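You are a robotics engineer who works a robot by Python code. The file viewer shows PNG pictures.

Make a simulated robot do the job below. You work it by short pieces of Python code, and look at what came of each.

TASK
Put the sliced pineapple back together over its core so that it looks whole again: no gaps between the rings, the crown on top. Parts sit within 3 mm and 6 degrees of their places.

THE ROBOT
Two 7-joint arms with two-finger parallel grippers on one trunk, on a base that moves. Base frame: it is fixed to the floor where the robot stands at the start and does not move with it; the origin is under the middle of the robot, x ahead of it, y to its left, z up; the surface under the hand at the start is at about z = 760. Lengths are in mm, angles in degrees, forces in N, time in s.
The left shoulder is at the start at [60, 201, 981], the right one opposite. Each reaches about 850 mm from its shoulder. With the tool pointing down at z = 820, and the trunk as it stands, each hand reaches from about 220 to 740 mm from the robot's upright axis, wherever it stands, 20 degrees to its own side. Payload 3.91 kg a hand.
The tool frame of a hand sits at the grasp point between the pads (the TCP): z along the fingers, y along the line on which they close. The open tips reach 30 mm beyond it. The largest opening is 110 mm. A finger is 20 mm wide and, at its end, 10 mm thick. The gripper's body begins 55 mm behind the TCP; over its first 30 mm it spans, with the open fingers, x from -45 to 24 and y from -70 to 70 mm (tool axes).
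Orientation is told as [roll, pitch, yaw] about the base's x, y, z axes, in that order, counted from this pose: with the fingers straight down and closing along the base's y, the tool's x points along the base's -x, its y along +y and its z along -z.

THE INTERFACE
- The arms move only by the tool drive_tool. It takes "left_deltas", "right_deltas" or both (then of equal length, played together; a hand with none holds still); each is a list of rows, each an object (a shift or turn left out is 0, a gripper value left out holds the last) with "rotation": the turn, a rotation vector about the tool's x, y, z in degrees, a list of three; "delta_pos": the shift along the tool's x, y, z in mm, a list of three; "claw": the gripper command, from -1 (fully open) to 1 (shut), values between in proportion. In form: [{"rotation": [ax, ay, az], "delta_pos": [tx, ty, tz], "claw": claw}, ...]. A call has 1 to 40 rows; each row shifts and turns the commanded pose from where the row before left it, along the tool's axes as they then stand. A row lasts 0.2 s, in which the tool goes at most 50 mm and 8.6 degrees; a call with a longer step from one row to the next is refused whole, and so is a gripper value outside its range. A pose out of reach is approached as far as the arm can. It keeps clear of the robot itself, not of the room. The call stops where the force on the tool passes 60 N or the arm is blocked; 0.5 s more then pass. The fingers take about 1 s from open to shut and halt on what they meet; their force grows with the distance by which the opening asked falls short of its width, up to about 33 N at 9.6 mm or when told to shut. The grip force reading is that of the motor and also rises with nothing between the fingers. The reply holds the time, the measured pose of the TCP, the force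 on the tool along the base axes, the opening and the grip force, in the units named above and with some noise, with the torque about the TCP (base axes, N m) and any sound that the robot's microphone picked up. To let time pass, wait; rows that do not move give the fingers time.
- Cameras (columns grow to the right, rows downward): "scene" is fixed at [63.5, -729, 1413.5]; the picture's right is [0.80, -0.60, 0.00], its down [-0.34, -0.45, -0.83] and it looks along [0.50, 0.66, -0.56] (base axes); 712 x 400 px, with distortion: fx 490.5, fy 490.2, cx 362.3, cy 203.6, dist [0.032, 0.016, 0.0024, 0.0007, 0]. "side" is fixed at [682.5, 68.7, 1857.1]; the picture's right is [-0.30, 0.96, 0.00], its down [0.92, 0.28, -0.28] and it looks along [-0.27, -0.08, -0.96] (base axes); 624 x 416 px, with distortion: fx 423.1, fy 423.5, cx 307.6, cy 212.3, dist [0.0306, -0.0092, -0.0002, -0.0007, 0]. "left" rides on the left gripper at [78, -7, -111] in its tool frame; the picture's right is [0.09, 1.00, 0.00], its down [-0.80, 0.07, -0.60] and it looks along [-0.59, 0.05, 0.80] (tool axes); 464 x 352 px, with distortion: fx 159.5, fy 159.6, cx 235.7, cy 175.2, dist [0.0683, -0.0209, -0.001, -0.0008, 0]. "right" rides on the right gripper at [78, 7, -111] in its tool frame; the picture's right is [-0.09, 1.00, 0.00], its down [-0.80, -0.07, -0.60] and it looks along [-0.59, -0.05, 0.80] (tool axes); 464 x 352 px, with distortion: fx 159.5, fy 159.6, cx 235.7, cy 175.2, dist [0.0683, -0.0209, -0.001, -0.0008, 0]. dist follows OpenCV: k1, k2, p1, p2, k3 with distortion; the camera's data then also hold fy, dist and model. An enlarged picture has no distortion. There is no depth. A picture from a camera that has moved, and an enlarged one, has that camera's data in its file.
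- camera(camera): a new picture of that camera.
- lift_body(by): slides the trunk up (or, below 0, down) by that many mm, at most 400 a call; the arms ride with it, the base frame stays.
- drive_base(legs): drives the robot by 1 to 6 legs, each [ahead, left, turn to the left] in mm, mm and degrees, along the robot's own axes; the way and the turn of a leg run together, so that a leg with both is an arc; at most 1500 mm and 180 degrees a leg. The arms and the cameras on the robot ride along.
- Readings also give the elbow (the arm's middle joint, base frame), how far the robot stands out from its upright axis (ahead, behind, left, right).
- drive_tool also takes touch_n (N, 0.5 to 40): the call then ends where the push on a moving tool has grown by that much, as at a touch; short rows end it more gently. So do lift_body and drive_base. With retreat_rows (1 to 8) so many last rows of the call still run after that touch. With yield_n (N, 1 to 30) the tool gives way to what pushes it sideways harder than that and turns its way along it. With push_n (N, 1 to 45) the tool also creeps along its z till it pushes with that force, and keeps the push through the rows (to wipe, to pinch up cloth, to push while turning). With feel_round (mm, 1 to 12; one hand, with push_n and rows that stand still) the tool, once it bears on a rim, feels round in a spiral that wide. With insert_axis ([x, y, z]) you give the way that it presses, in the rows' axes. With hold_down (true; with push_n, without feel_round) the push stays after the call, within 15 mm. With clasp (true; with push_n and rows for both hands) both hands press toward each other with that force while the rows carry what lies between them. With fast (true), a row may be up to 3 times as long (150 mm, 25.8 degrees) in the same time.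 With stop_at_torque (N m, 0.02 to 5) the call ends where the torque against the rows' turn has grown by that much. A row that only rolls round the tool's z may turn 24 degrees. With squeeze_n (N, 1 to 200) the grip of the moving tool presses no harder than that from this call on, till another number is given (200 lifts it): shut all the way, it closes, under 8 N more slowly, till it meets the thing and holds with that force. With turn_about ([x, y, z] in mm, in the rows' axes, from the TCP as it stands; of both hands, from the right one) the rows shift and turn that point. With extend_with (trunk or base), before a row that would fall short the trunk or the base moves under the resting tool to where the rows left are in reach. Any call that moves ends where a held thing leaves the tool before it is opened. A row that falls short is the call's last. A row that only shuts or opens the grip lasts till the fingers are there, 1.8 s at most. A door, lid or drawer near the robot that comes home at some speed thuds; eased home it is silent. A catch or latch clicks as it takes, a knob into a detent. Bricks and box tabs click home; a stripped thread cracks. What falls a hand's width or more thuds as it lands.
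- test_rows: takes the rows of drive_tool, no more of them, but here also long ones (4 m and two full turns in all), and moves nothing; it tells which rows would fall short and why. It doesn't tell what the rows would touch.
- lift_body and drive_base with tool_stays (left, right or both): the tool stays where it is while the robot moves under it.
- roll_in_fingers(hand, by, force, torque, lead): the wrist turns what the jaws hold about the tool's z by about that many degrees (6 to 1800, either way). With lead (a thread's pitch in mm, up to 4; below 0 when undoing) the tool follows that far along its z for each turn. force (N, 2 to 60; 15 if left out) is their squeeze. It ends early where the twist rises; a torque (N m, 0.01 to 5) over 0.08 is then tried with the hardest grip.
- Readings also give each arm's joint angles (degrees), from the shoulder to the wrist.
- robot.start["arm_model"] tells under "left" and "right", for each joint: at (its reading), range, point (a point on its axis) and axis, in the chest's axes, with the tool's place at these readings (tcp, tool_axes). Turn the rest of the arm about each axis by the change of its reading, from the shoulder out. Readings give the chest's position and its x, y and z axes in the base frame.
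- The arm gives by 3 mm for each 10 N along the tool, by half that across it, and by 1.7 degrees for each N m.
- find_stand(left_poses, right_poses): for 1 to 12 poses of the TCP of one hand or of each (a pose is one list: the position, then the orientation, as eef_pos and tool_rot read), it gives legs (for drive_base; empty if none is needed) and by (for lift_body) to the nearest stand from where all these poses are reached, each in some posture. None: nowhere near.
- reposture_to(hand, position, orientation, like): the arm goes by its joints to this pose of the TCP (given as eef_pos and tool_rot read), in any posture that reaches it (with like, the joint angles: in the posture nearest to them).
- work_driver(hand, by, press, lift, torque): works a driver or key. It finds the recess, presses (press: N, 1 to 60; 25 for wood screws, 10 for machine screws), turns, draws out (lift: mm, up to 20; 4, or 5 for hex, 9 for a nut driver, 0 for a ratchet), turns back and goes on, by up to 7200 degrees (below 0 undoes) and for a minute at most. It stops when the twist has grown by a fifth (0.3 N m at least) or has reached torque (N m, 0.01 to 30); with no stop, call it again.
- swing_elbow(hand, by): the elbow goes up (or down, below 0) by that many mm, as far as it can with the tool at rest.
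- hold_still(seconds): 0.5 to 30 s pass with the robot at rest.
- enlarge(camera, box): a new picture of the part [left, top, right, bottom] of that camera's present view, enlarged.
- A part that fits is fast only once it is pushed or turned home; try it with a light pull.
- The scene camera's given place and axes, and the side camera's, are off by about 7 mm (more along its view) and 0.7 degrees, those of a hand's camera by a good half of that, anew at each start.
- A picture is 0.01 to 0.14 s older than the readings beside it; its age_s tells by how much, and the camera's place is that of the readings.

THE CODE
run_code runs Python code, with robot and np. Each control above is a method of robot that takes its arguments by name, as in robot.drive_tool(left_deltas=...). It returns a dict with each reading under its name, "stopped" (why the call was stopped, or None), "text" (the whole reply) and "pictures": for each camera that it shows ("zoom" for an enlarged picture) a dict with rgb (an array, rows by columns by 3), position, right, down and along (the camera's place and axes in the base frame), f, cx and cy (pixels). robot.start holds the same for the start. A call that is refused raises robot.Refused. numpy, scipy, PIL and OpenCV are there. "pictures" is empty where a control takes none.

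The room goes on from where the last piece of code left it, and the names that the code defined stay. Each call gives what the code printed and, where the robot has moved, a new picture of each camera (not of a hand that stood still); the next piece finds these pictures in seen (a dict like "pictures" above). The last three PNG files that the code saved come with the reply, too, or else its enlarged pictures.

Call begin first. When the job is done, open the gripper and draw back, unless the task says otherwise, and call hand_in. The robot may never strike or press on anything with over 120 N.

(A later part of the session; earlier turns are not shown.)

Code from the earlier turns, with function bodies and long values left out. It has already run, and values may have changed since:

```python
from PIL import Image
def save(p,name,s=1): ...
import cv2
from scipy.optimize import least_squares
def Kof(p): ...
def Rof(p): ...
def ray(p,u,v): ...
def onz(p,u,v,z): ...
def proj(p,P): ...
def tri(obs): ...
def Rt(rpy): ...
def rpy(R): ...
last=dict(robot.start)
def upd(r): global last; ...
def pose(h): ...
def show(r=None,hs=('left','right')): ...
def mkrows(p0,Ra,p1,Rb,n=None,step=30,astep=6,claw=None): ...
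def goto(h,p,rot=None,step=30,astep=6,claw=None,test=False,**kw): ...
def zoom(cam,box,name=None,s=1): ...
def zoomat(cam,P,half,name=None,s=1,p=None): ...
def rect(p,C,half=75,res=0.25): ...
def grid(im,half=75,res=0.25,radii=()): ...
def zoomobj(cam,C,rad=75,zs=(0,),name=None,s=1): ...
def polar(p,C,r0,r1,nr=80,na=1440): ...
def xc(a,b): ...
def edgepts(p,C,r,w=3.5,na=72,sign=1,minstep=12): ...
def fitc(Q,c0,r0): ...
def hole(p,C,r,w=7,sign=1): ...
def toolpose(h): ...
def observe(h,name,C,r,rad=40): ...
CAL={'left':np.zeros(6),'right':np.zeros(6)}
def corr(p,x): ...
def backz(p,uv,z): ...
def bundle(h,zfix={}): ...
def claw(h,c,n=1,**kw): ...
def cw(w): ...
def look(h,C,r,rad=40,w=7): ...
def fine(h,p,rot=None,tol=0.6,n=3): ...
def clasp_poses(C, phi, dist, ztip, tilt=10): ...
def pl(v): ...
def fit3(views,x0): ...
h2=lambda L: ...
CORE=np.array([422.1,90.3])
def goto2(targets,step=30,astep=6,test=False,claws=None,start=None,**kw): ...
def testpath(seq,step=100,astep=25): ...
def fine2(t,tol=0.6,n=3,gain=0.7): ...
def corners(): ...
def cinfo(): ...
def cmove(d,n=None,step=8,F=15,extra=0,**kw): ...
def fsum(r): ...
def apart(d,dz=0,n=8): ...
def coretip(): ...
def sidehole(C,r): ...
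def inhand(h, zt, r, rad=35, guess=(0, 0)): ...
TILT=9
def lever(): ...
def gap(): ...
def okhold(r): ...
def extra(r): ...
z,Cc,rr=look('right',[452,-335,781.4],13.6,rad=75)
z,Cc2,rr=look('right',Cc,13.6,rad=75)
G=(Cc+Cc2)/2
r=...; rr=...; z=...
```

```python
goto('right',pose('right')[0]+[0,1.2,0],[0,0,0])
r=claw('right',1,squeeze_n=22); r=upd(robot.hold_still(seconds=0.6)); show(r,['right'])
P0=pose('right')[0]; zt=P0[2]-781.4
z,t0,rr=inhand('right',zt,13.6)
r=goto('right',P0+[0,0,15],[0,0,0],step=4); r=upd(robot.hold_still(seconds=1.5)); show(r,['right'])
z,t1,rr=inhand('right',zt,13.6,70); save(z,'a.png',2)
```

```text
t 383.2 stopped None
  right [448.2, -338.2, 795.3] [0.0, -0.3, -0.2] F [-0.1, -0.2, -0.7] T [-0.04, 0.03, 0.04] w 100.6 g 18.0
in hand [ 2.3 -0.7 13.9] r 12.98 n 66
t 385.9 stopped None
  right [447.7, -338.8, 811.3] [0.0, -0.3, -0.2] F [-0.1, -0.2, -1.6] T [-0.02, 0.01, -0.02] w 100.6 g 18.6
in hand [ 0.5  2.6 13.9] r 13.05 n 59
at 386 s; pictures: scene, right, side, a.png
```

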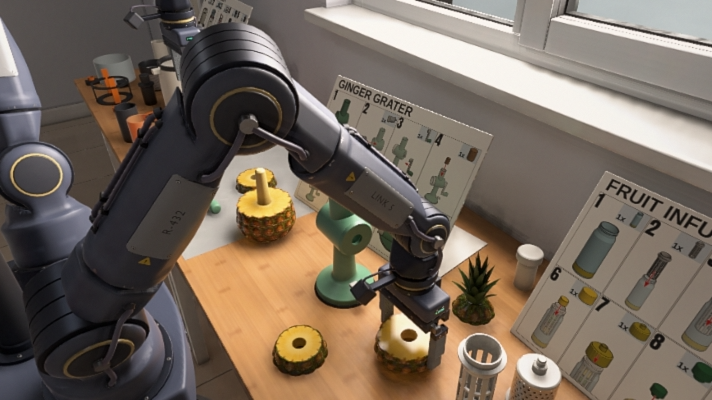

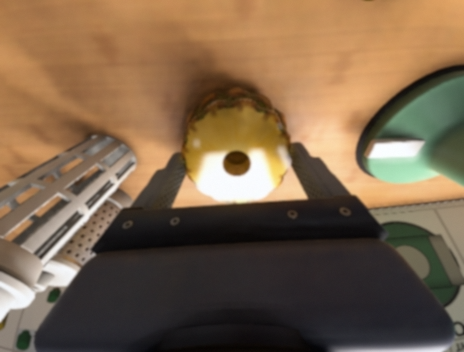

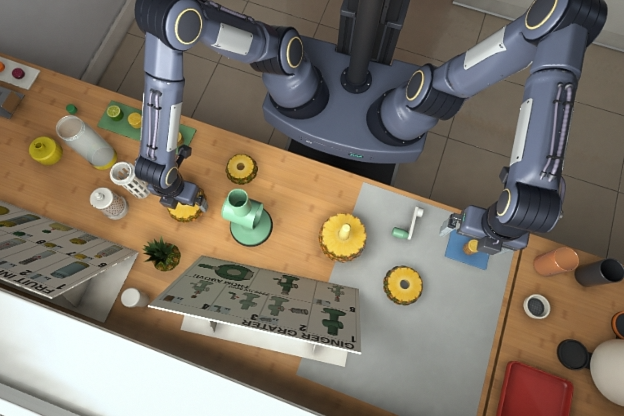

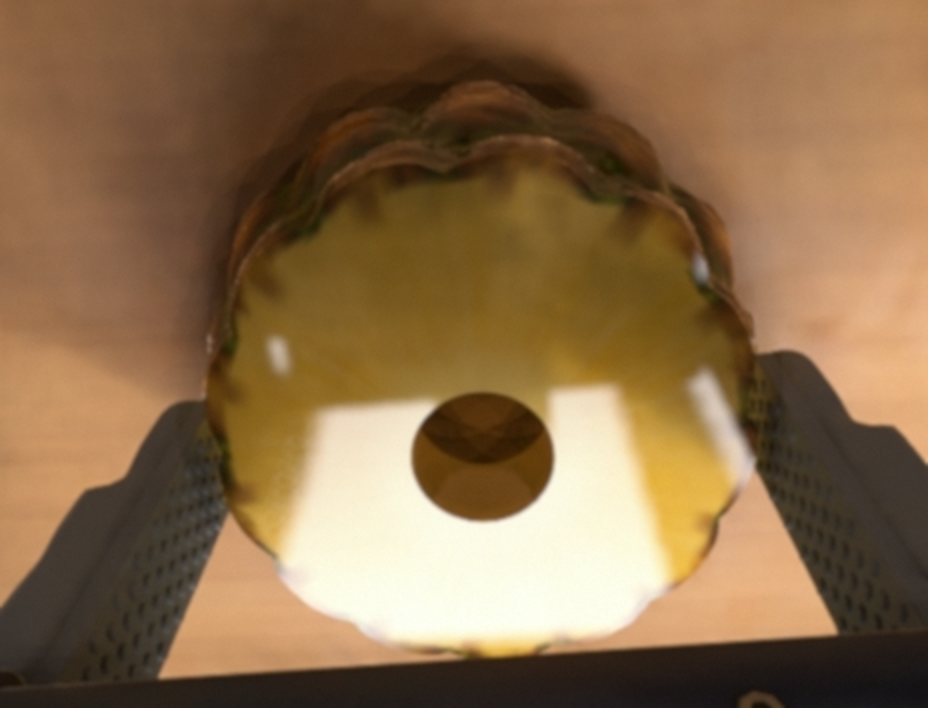

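```python
def circle3(p,uv,c0,r):
    K,d=Kof(p); x=cv2.undistortPoints(np.asarray(uv,float)[:,None],K,d)[:,0]
    w=np.c_[x,np.ones(len(x))]@Rof(p); o=np.array(p['position'],float)
    def f(x):
        n=np.array([x[3],x[4],1.]); n/=np.linalg.norm(n); Q=o+w*(((x[:3]-o)@n)/(w@n))[:,None]
        return np.linalg.norm(Q-x[:3],axis=1)-r
    s=least_squares(f,list(c0)+[0,0],loss='soft_l1',f_scale=0.1); return s.x[:3],np.degrees(np.arctan(s.x[3:])),np.std(s.fun)
def inhand3(h,zt,r,name=None):
    upd(robot.hold_still(seconds=0.5)); p,R=pose(h); C=p+R@np.array([0,0,zt])
    z=corr(zoom(h,[190,125,285,197]),CAL[h]); c,rr,Q=hole(z,C,r)
    Q=edgepts(z,c,rr,1.5); c3,tl,sd_=circle3(z,proj(z,Q),c,r)
    print('tool',p,'cam',np.round(R.T@(z['position']-p),1),'| 2d',np.round(R.T@(c-p),1),'r %.2f'%rr,'| 3d',np.round(R.T@(c3-p),1),'tilt',np.round(tl,1),'sd %.2f'%sd_)
    if name: Image.fromarray(grid(rect(z,c,25,0.08),25,0.08,(rr,))).save(name)
    return z,R.T@(c3-p),tl
z,t,tl=inhand3('right',zt,13.55,'b.png'); z,t,tl=inhand3('right',zt,13.55)
zoomobj('scene',[448,-339,790],80,zs=(-25,40),name='a.png',s=1.5)
```

```text
tool [ 447.7 -338.8  811.3] cam [  76.8    9.  -108.4] | 2d [ 0.4  2.6 13.9] r 13.17 | 3d [-3.8  2.3 20.9] tilt [-6.3  0.2] sd 0.03
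tool [ 447.7 -338.8  811.3] cam [  76.8    9.  -108.4] | 2d [ 0.4  2.6 13.9] r 13.19 | 3d [-3.9  2.3 21. ] tilt [-6.5  0.2] sd 0.03
at 387 s; pictures: scene, side, b.png, a.png
```

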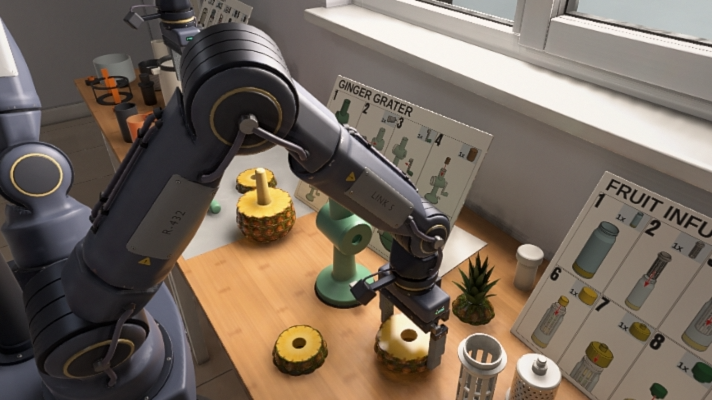

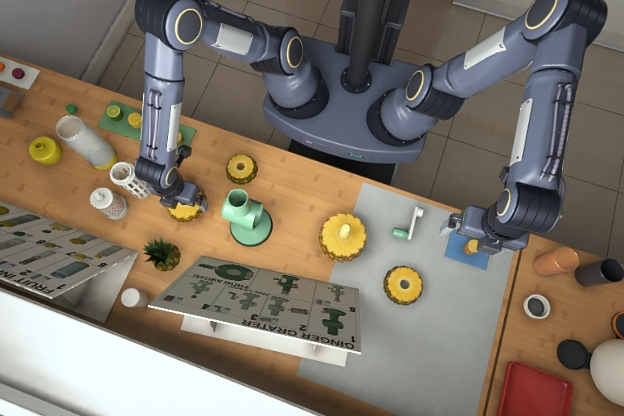

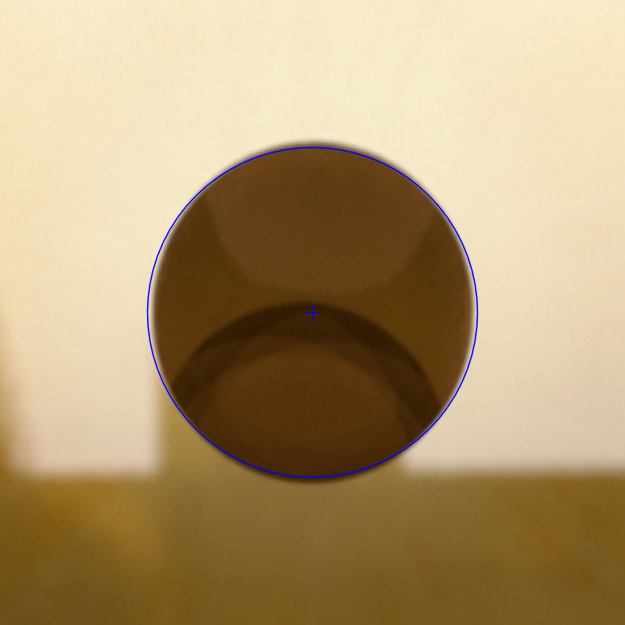

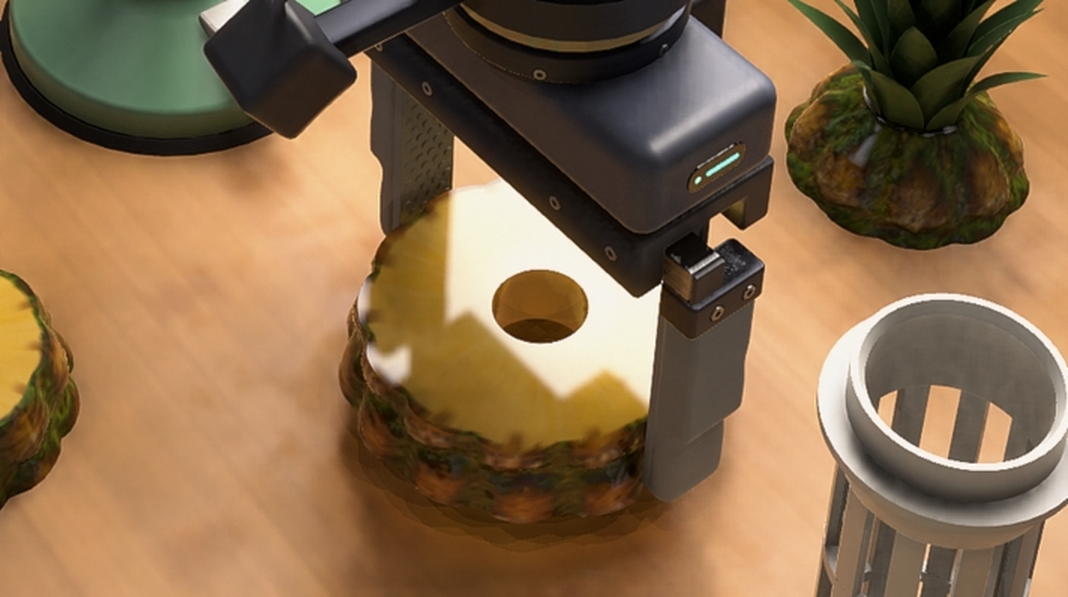

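```python
p=pose('right')[0]
r=goto('right',[p[0],p[1],791],[0,0,0],step=1,touch_n=3); show(r,['right'])
z,t,tl=inhand3('right',zt,13.55); show(None,['right'])
zoomobj('scene',[448,-339,790],80,zs=(-25,40),name='a.png',s=1.5)
z=zoom('right',[150,70,330,210],'b.png',2)
```

```text
t 391.1 stopped stopped in row 18 (right hand): the force on the tool changed by as much as was asked; the commanded pose now lies on the row's line, as far along as the tool got
  right [447.3, -336.4, 795.8] [0.0, 0.0, 0.2] F [-0.1, 0.3, -0.4] T [-0.09, -0.01, -0.01] w 100.6 g 18.6
tool [ 447.3 -336.4  795.8] cam [  76.9    5.5 -107.7] | 2d [ 1.1 -0.9 13.9] r 13.07 | 3d [-3.6 -1.3 21.9] tilt [-6.7  0.2] sd 0.04
t 391.6 stopped None
  right [447.3, -336.4, 795.8] [0.0, 0.0, 0.2] F [0.6, 0.2, -0.6] T [-0.08, -0.02, -0.01] w 100.6 g 18.4
at 392 s; pictures: scene, right, side, a.png, b.png
```

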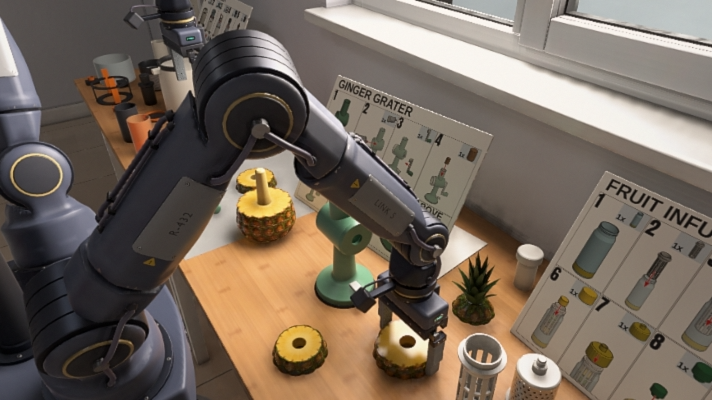

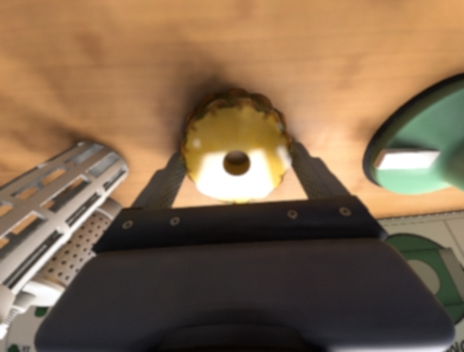

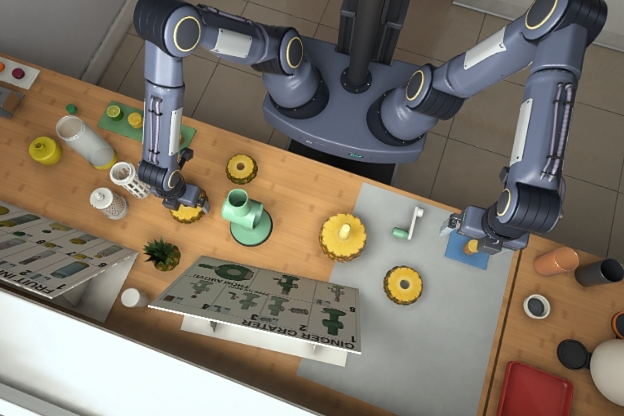

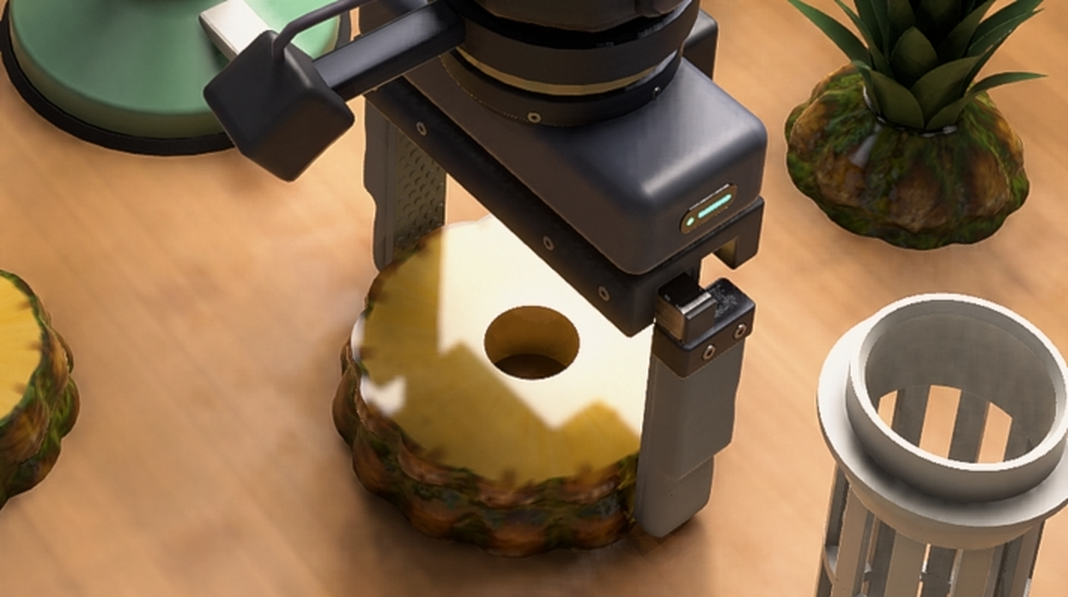

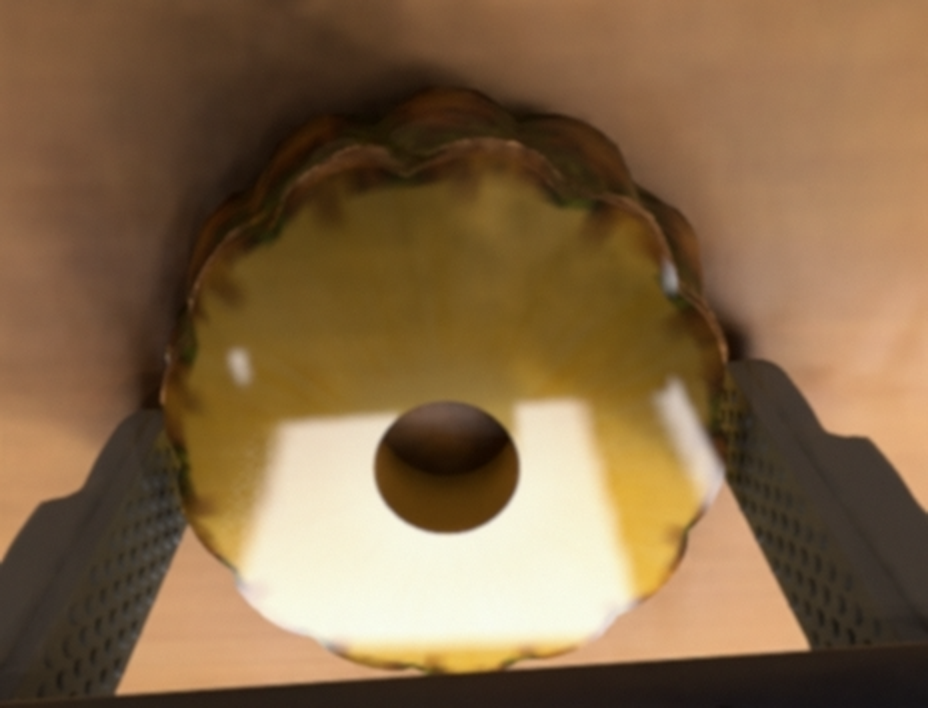

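```python
r=claw('right',1,squeeze_n=16); r=upd(robot.hold_still(seconds=0.6)); show(r,['right'])
def pixhole(h,zt,r):
    # hole centre in the tool frame from the picture alone (no pose noise)
    z=zoom(h,[190,125,285,197]); q=asTool(h,z); c,rr,Q=hole(q,[0,0,-zt],r); return c,rr
CAMT={}
for h,sy in (('left',-1),('right',1)):
    ax=np.array([[0.09,1,0],[-0.80,0.07,-0.60],[-0.59,0.05,0.80]]) if h=='left' else None
    Ms=[]
    p0=robot.start['pictures'][h]; Ms.append(Rof(p0)@Rt(robot.start[h+'_tool_rot']))
    CAMT[h]=(np.array([78,7.*sy,-111]),Ms[0])
def asTool(h,z,P=np.zeros(3),R=Rt([0,0,0])):
    q=dict(z); t,M=CAMT[h]; q['position']=P+R@t; q['right'],q['down'],q['along']=M@R.T
    return corr(q,CAL[h])
print(pixhole('right',14,13.3))
r=goto('right',[447,-338,812],[0,0,0],step=4); r=upd(robot.hold_still(seconds=1.5)); show(r,['right']); c0,r0=pixhole('right',14,13.3); print(c0,r0)
r=goto('right',[440,-338,845],[0,0,0],step=8)
r=goto('right',[305,-300,845],[0,0,0],step=15); print(pixhole('right',14,13.3))
t=goto('right',[300,-20,845],[0,0,0],test=True)
r=goto('right',[300,-20,845],[0,0,0],step=15); print(pixhole('right',14,13.3)); show(r,['right'])
```

```text
t 392.4 stopped None
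  right [447.3, -336.4, 795.8] [0.0, 0.0, 0.2] F [0.1, 0.6, -0.8] T [-0.02, 0.01, 0.03] w 100.6 g 18.7
(array([ -0.9,   0.6, -14. ]), np.float64(13.175703479218))
t 395.2 stopped None
  right [446.1, -339.0, 810.2] [0.1, 0.1, 0.2] F [0.9, 0.5, -2.1] T [-0.02, -0.03, 0.0] w 100.6 g 18.6
[ -0.9   0.6 -14. ] 13.20173490879448
(array([ -0.6,   0.6, -14. ]), np.float64(13.079410566554488))
every row is in reach
(array([ -1. ,   0.7, -14. ]), np.float64(13.31300153852247))
t 403.9 stopped None
  right [300.6, -22.0, 843.4] [0.0, 0.3, 0.0] F [0.1, 0.4, -2.8] T [-0.04, 0.02, -0.01] w 100.6 g 18.6
at 404 s; pictures: scene, right, side, 604_zoom.png, 607_zoom.png, 610_zoom.png
```

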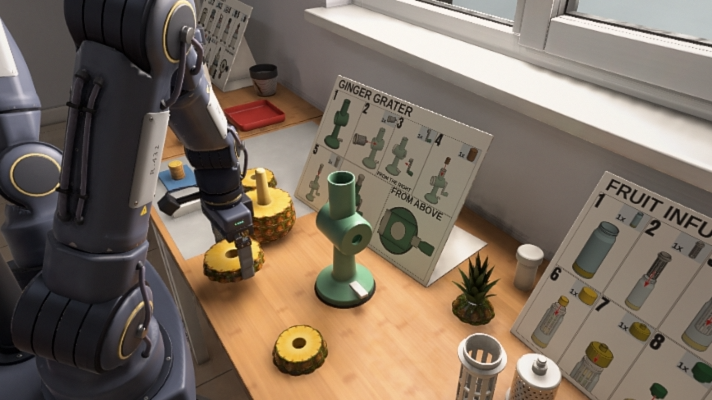

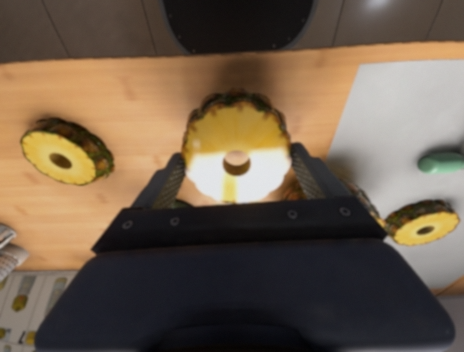

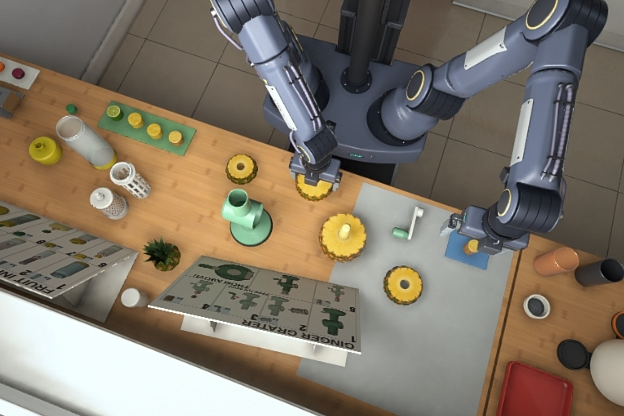

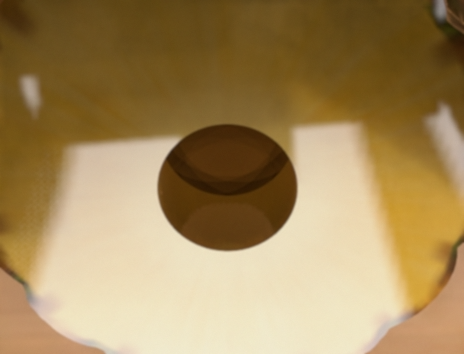

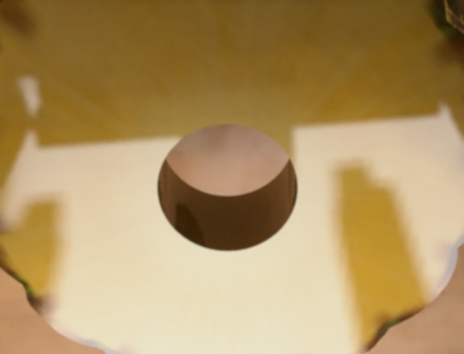

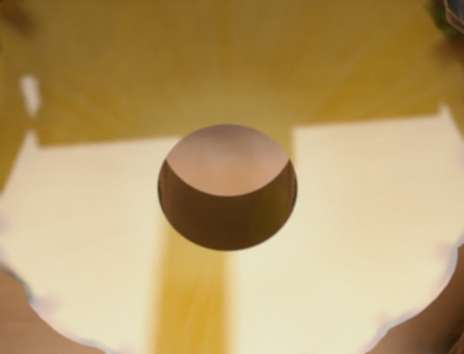

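```python
CORE=np.array([422.5,90.6])
r=goto('right',[300,0,960],[0,0,0],step=15)
T=np.array([CORE[0]+0.9,CORE[1]-0.4,960])
t=goto('right',T,[0,0,0],test=True)
r=goto('right',T,[0,0,0],step=12); upd(robot.hold_still(seconds=0.5)); show(None,['right'])
def nudge(h,d,**kw):
    p,R=pose(h); d=np.array(d,float); n=max(1,int(np.ceil(np.linalg.norm(d)/kw.pop('step',4))))
    Rn=kw.pop('R',Rt([0,0,0]))
    return upd(robot.drive_tool(**{h+'_deltas':[{'delta_pos':[float(x) for x in Rn.T@d/n]}]*n},**kw))
e=T-pose('right')[0]
if np.linalg.norm(e[:2])>2: nudge('right',[e[0]*0.7,e[1]*0.7,0])
r=nudge('right',[0,0,-32],step=2,touch_n=4); upd(robot.hold_still(seconds=0.5)); show(r,['right'])
z=zoom('right',[190,125,285,197],'a.png',2); q=asTool('right',z,pose('right')[0])
zoomobj('scene',[CORE[0],CORE[1],880],80,zs=(-60,50),name='b.png',s=1.5)
```

```text
every row is in reach
t 409.6 stopped None
  right [421.8, 88.8, 960.1] [-0.1, -0.3, -0.1] F [0.3, 0.2, -1.9] T [-0.01, 0.03, -0.01] w 100.6 g 18.2
t 413.5 stopped None
  right [421.7, 90.6, 928.7] [-0.1, -0.3, -0.1] F [0.0, 0.6, -1.6] T [0.03, -0.03, 0.01] w 100.6 g 18.1
at 414 s; pictures: scene, right, side, a.png, b.png
```

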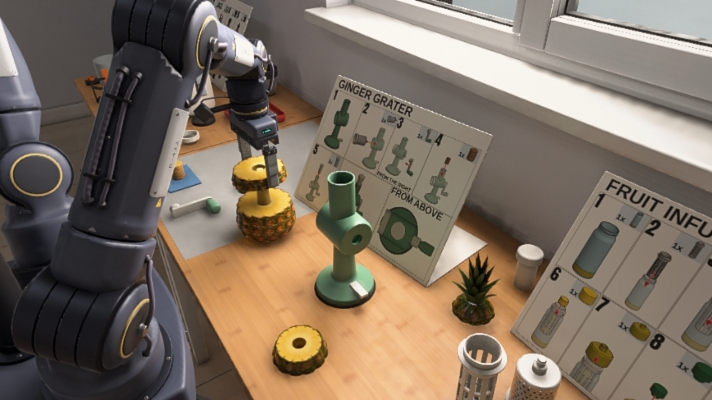

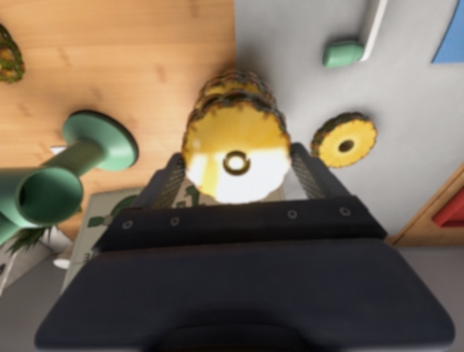

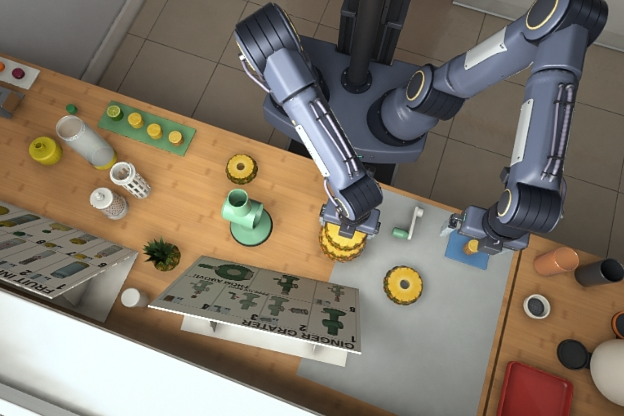

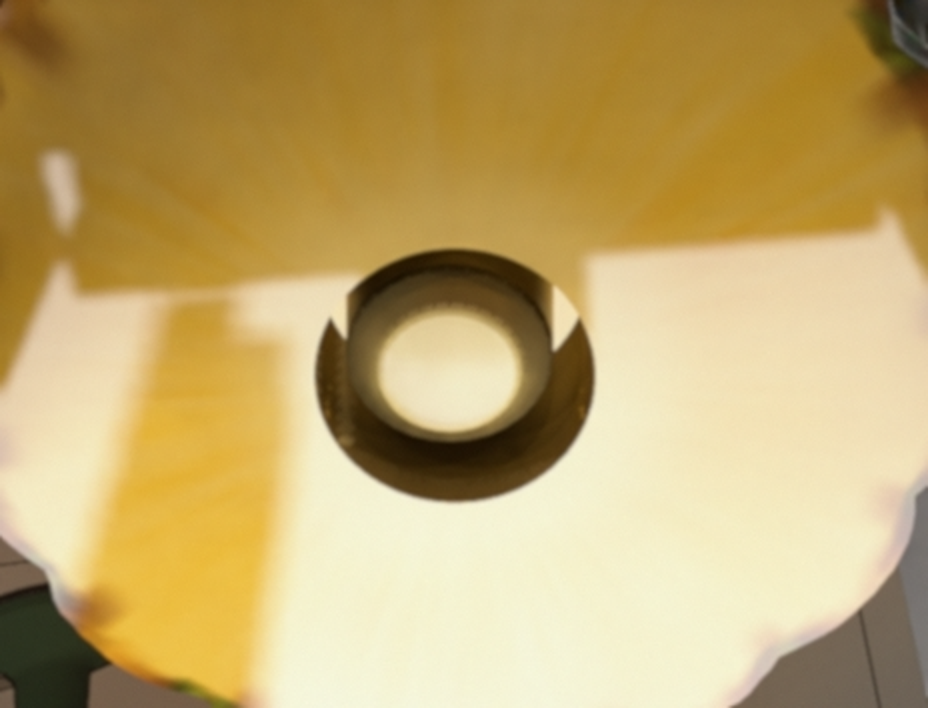

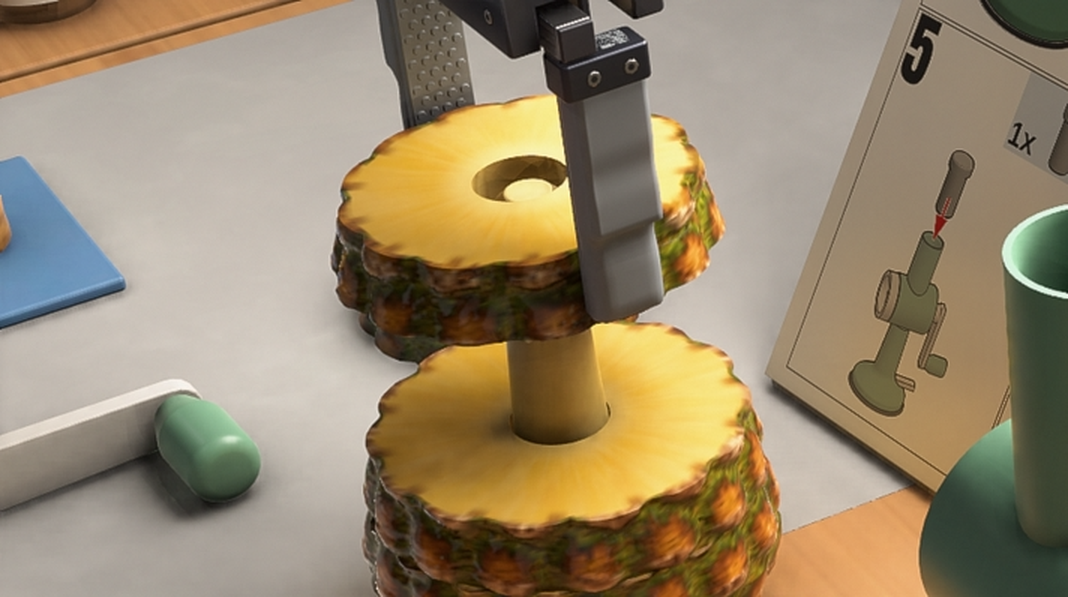

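```python
zz=pose('right')[0][2]
a=onz(q,*h2([455,374]),zz-14); b=onz(q,*h2([450,369]),911.5); print(a,b)
d=b-a
r=nudge('right',[d[0],d[1],0])
r=nudge('right',[0,0,-45],step=3,touch_n=4); show(r,['right'])
if not r['stopped']:
    r=nudge('right',[0,0,-18],step=1,touch_n=4); show(r,['right'])
upd(robot.hold_still(seconds=0.5)); show(None,['right'])
zoomobj('scene',[CORE[0],CORE[1],840],80,zs=(-60,50),name='b.png',s=1.5)
```

```text
[420.1  91.4 914.8] [421.5  90.8 911.5]
t 418.0 stopped None
  right [425.2, 90.3, 883.5] [-0.1, -0.3, -0.1] F [-0.4, -0.8, -1.8] T [0.01, -0.01, 0.02] w 100.6 g 18.0
t 422.0 stopped stopped in row 18 (right hand): the force on the tool changed by as much as was asked; the commanded pose now lies on the row's line, as far along as the tool got
  right [423.8, 89.9, 868.5] [0.0, -0.3, -0.1] F [-0.1, -0.3, -0.6] T [0.08, 0.06, 0.02] w 100.6 g 18.8
t 422.6 stopped None
  right [423.5, 89.5, 868.5] [0.0, -0.3, -0.1] F [0.1, 1.2, -0.8] T [0.01, 0.01, 0.03] w 100.6 g 18.7
at 423 s; pictures: scene, right, side, b.png
```

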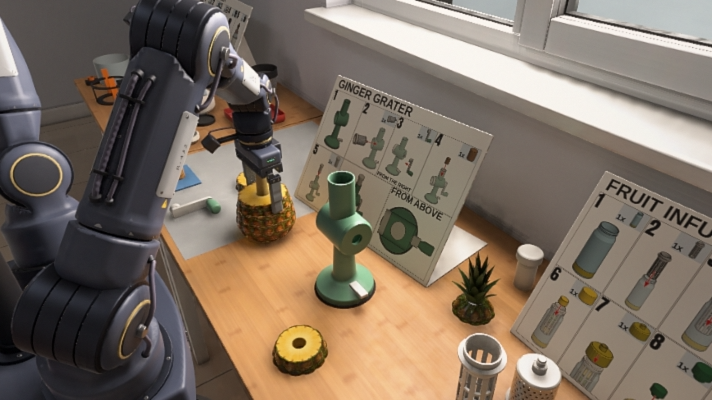

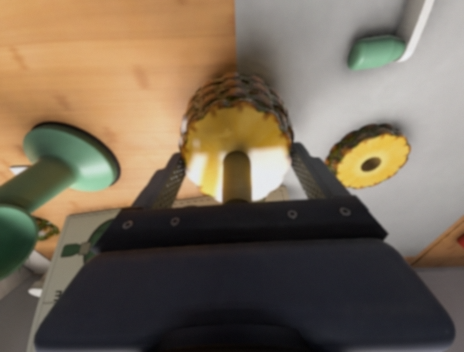

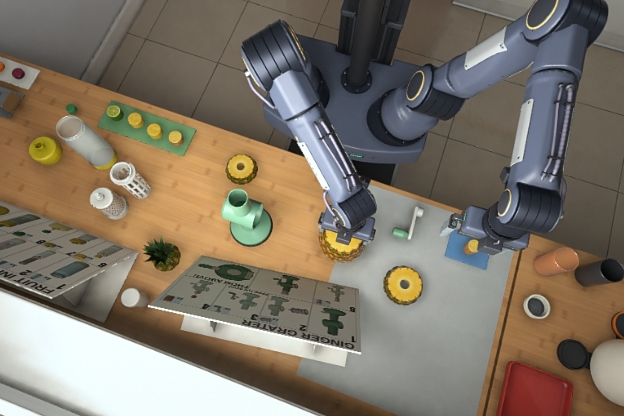

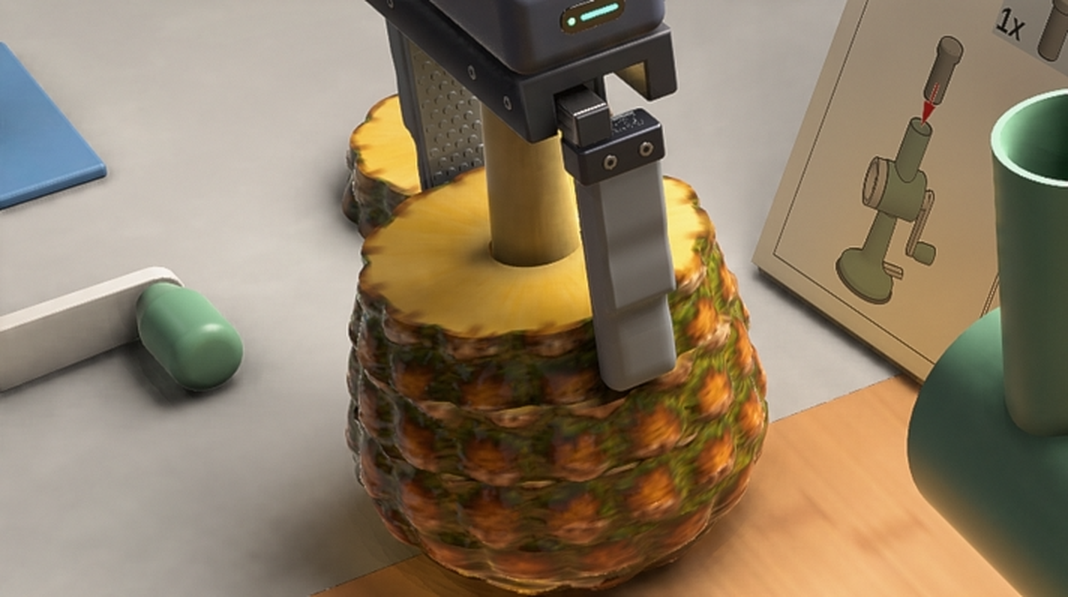

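```python
r=claw('right',-1); upd(robot.hold_still(seconds=0.5)); show(None,['right'])
r=nudge('right',[0,0,30],step=4); r=nudge('right',[0,0,70],step=15); show(r,['right'])
r=goto('right',[300,-20,1000],[0,0,0]); r=goto('right',[305,-232,950],[0,0,0]); toolpose('right')
z,Ac,rr=look('right',[309,-232,781.4],11.3)
zoomobj('scene',[CORE[0],CORE[1],840],80,zs=(-70,70),name='b.png',s=1.5)
r=goto('left',[495,278,900],[0,0,0]); toolpose('left')
z,Bc,rr=look('left',[487.7,274.9,781],12.5)
r=goto('left',[Bc[0],Bc[1],830],[0,0,0],step=15); toolpose('left'); show(None,['left'])
z,Bc2,rr=look('left',Bc,12.5,rad=70); save(z,'a.png',2)
```

```text
t 423.7 stopped None
  right [423.8, 89.6, 868.8] [-0.1, -0.2, -0.1] F [0.9, -0.3, -0.2] T [-0.02, 0.01, -0.01] w 109.9 g 0.0
t 427.0 stopped None
  right [423.4, 90.5, 969.8] [-0.1, -0.2, -0.1] F [-1.6, 0.0, 0.4] T [0.01, 0.02, 0.0] w 109.9 g 0.0
c [ 308.2 -233.3  781.4] r 11.32 n 72
c [487.7 274.5 781. ] r 12.41 n 72
t 436.1 stopped None
  left [488.5, 276.0, 829.5] [0.1, -0.2, 0.1] F [-0.1, -0.2, 0.8] T [0.0, 0.01, 0.0] w 110.0 g 0.2
c [488.  274.1 781. ] r 12.21 n 72
at 436 s; pictures: scene, right, left, side, b.png, a.png
```

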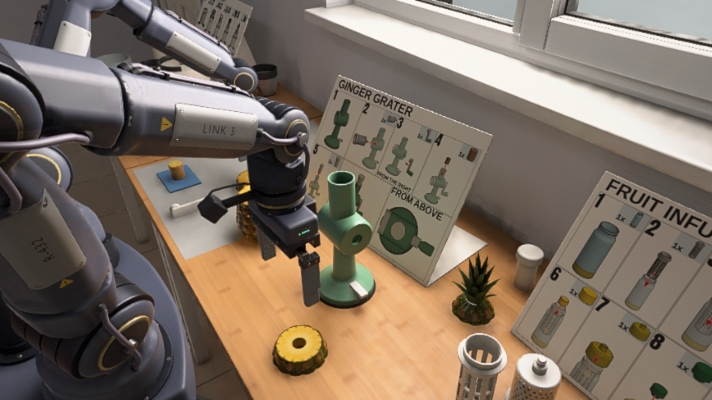

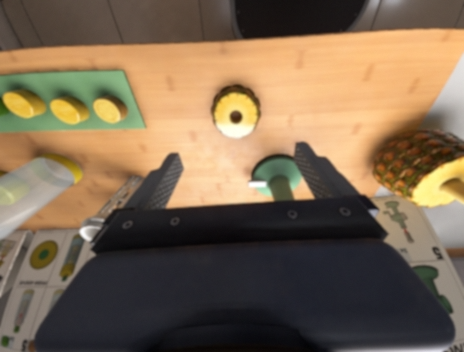

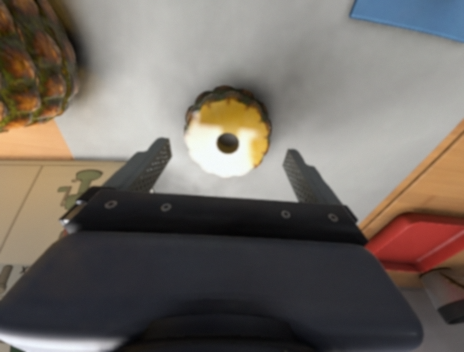

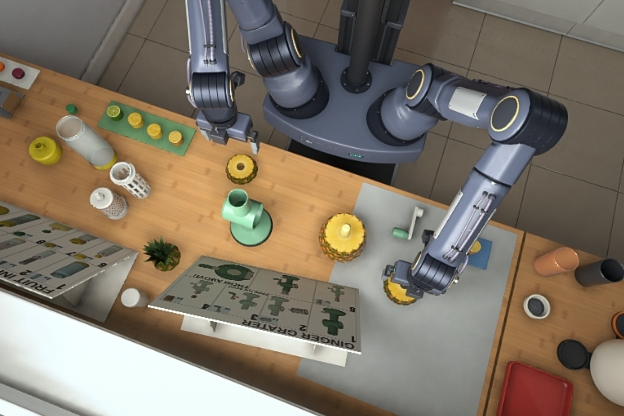

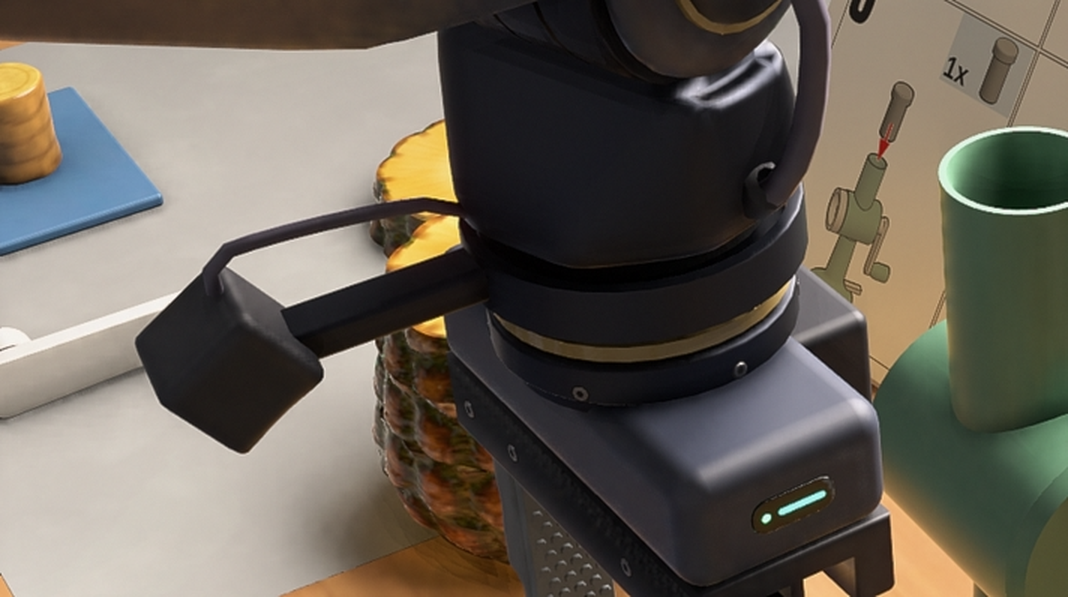

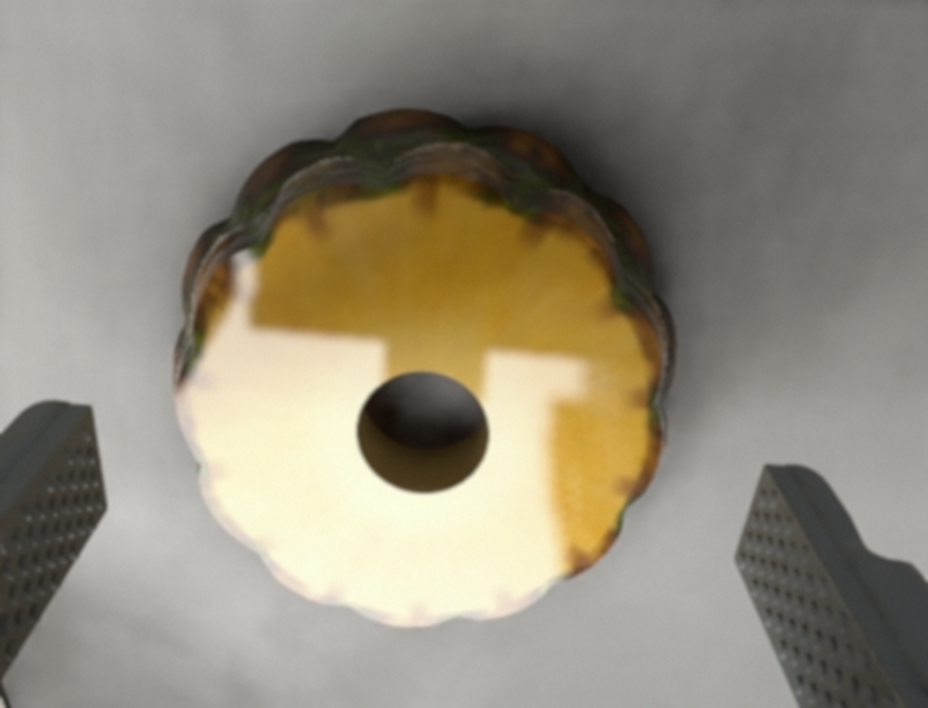

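```python
r=goto('right',[305,-330,1000],[0,0,0])
def relhole(h,ztop,r):
    p=pose(h)[0]; c,rr=pixhole(h,p[2]-ztop,r); return c,rr
c,rr=pixhole('left',pose('left')[0][2]-781,12.4); print('rel',c,rr)
r=nudge('left',[c[0],c[1],0]); 
r=nudge('left',[0,0,793-pose('left')[0][2]],step=3,touch_n=4); show(r,['left'])
r=claw('left',1,squeeze_n=18); r=upd(robot.hold_still(seconds=0.6)); show(r,['left'])
zt=pose('left')[0][2]-781; c0,r0=pixhole('left',zt,12.2); print(zt,c0,r0)
r=nudge('left',[0,0,15],step=4); r=upd(robot.hold_still(seconds=1.5)); show(r,['left']); c1,r1=pixhole('left',zt,12.2); print(c1,r1)
if np.linalg.norm(c1-c0)<1 and r['left_gripper_width']>85:
    r=goto('left',[488,275,960],[0,0,0],step=12); print(pixhole('left',zt,12.2))
    T=np.array([CORE[0]-c1[0],CORE[1]-c1[1],960]); r=goto('left',T,[0,0,0],step=12); upd(robot.hold_still(seconds=0.5)); show(None,['left']); print(T,pixhole('left',zt,12.2))
zoomobj('scene',[CORE[0],CORE[1],880],80,zs=(-90,70),name='b.png',s=1.5)
```

```text
rel [ -1.3  -1.6 -48.6] 12.187990627010297
t 441.3 stopped None
  left [486.9, 275.5, 792.9] [0.1, -0.2, 0.1] F [0.5, 0.8, -0.5] T [0.0, 0.01, -0.03] w 110.0 g 0.1
t 443.4 stopped None
  left [487.0, 275.4, 793.0] [0.1, -0.3, -0.3] F [2.1, 0.8, 3.8] T [-0.2, -0.14, 0.0] w 92.0 g 16.2
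12.0 [  0.7   0.9 -12. ] 11.79823860447051
t 446.0 stopped None
  left [485.6, 275.4, 807.4] [0.2, -0.2, -0.4] F [-0.2, 0.6, -1.4] T [0.0, 0.02, 0.0] w 92.0 g 15.8
[  0.7   0.9 -12. ] 11.8126109300695
(array([  0.6,   0.9, -12. ]), np.float64(11.839951040958823))
t 453.4 stopped None
  left [423.2, 89.6, 959.6] [-0.2, 0.0, 0.2] F [0.1, 0.3, -0.8] T [0.01, -0.03, 0.01] w 92.0 g 15.8
[421.8  89.7 960. ] (array([  1.1,   0.8, -12. ]), np.float64(11.570527054461866))
at 453 s; pictures: scene, right, left, side, b.png
```

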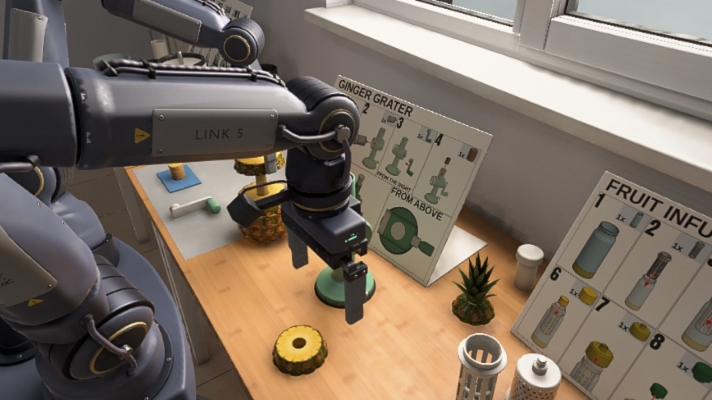

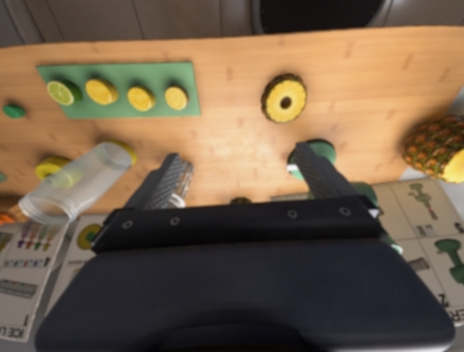

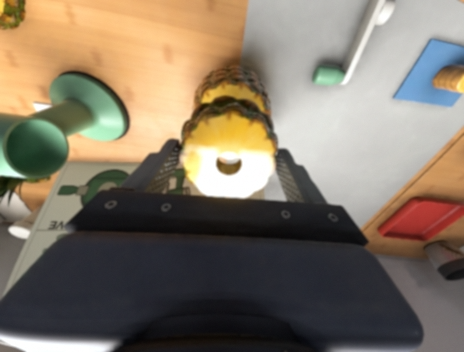

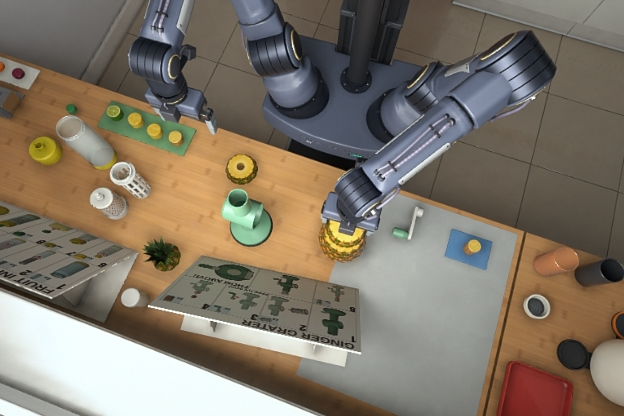

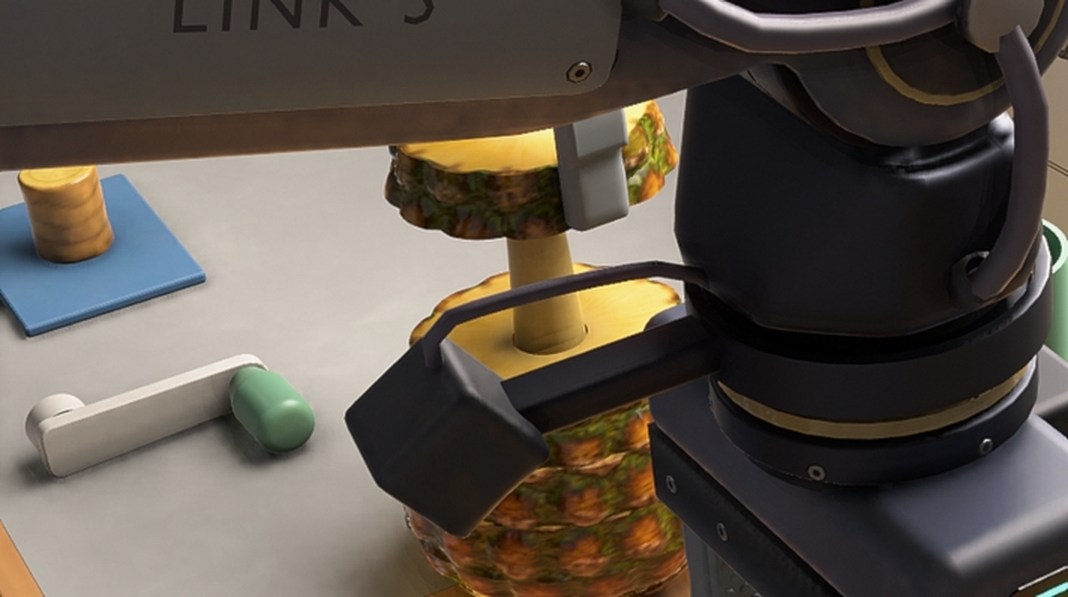

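```python
r=goto('right',[307,-233,860],[0,0,0],step=20)
r=nudge('left',[0,0,-35],step=2,touch_n=4); upd(robot.hold_still(seconds=0.5)); show(r,['left'])
z=zoom('left',[183,123,278,195],'a.png',2); q=asTool('left',z,pose('left')[0])
zoomobj('scene',[CORE[0],CORE[1],880],80,zs=(-60,50),name='b.png',s=1.5)
```

```text
t 459.6 stopped None
  left [421.6, 88.8, 924.9] [-0.2, 0.0, 0.2] F [-0.1, 0.2, -1.6] T [0.01, 0.03, 0.0] w 92.0 g 16.0
at 460 s; pictures: scene, right, left, side, a.png, b.png
```

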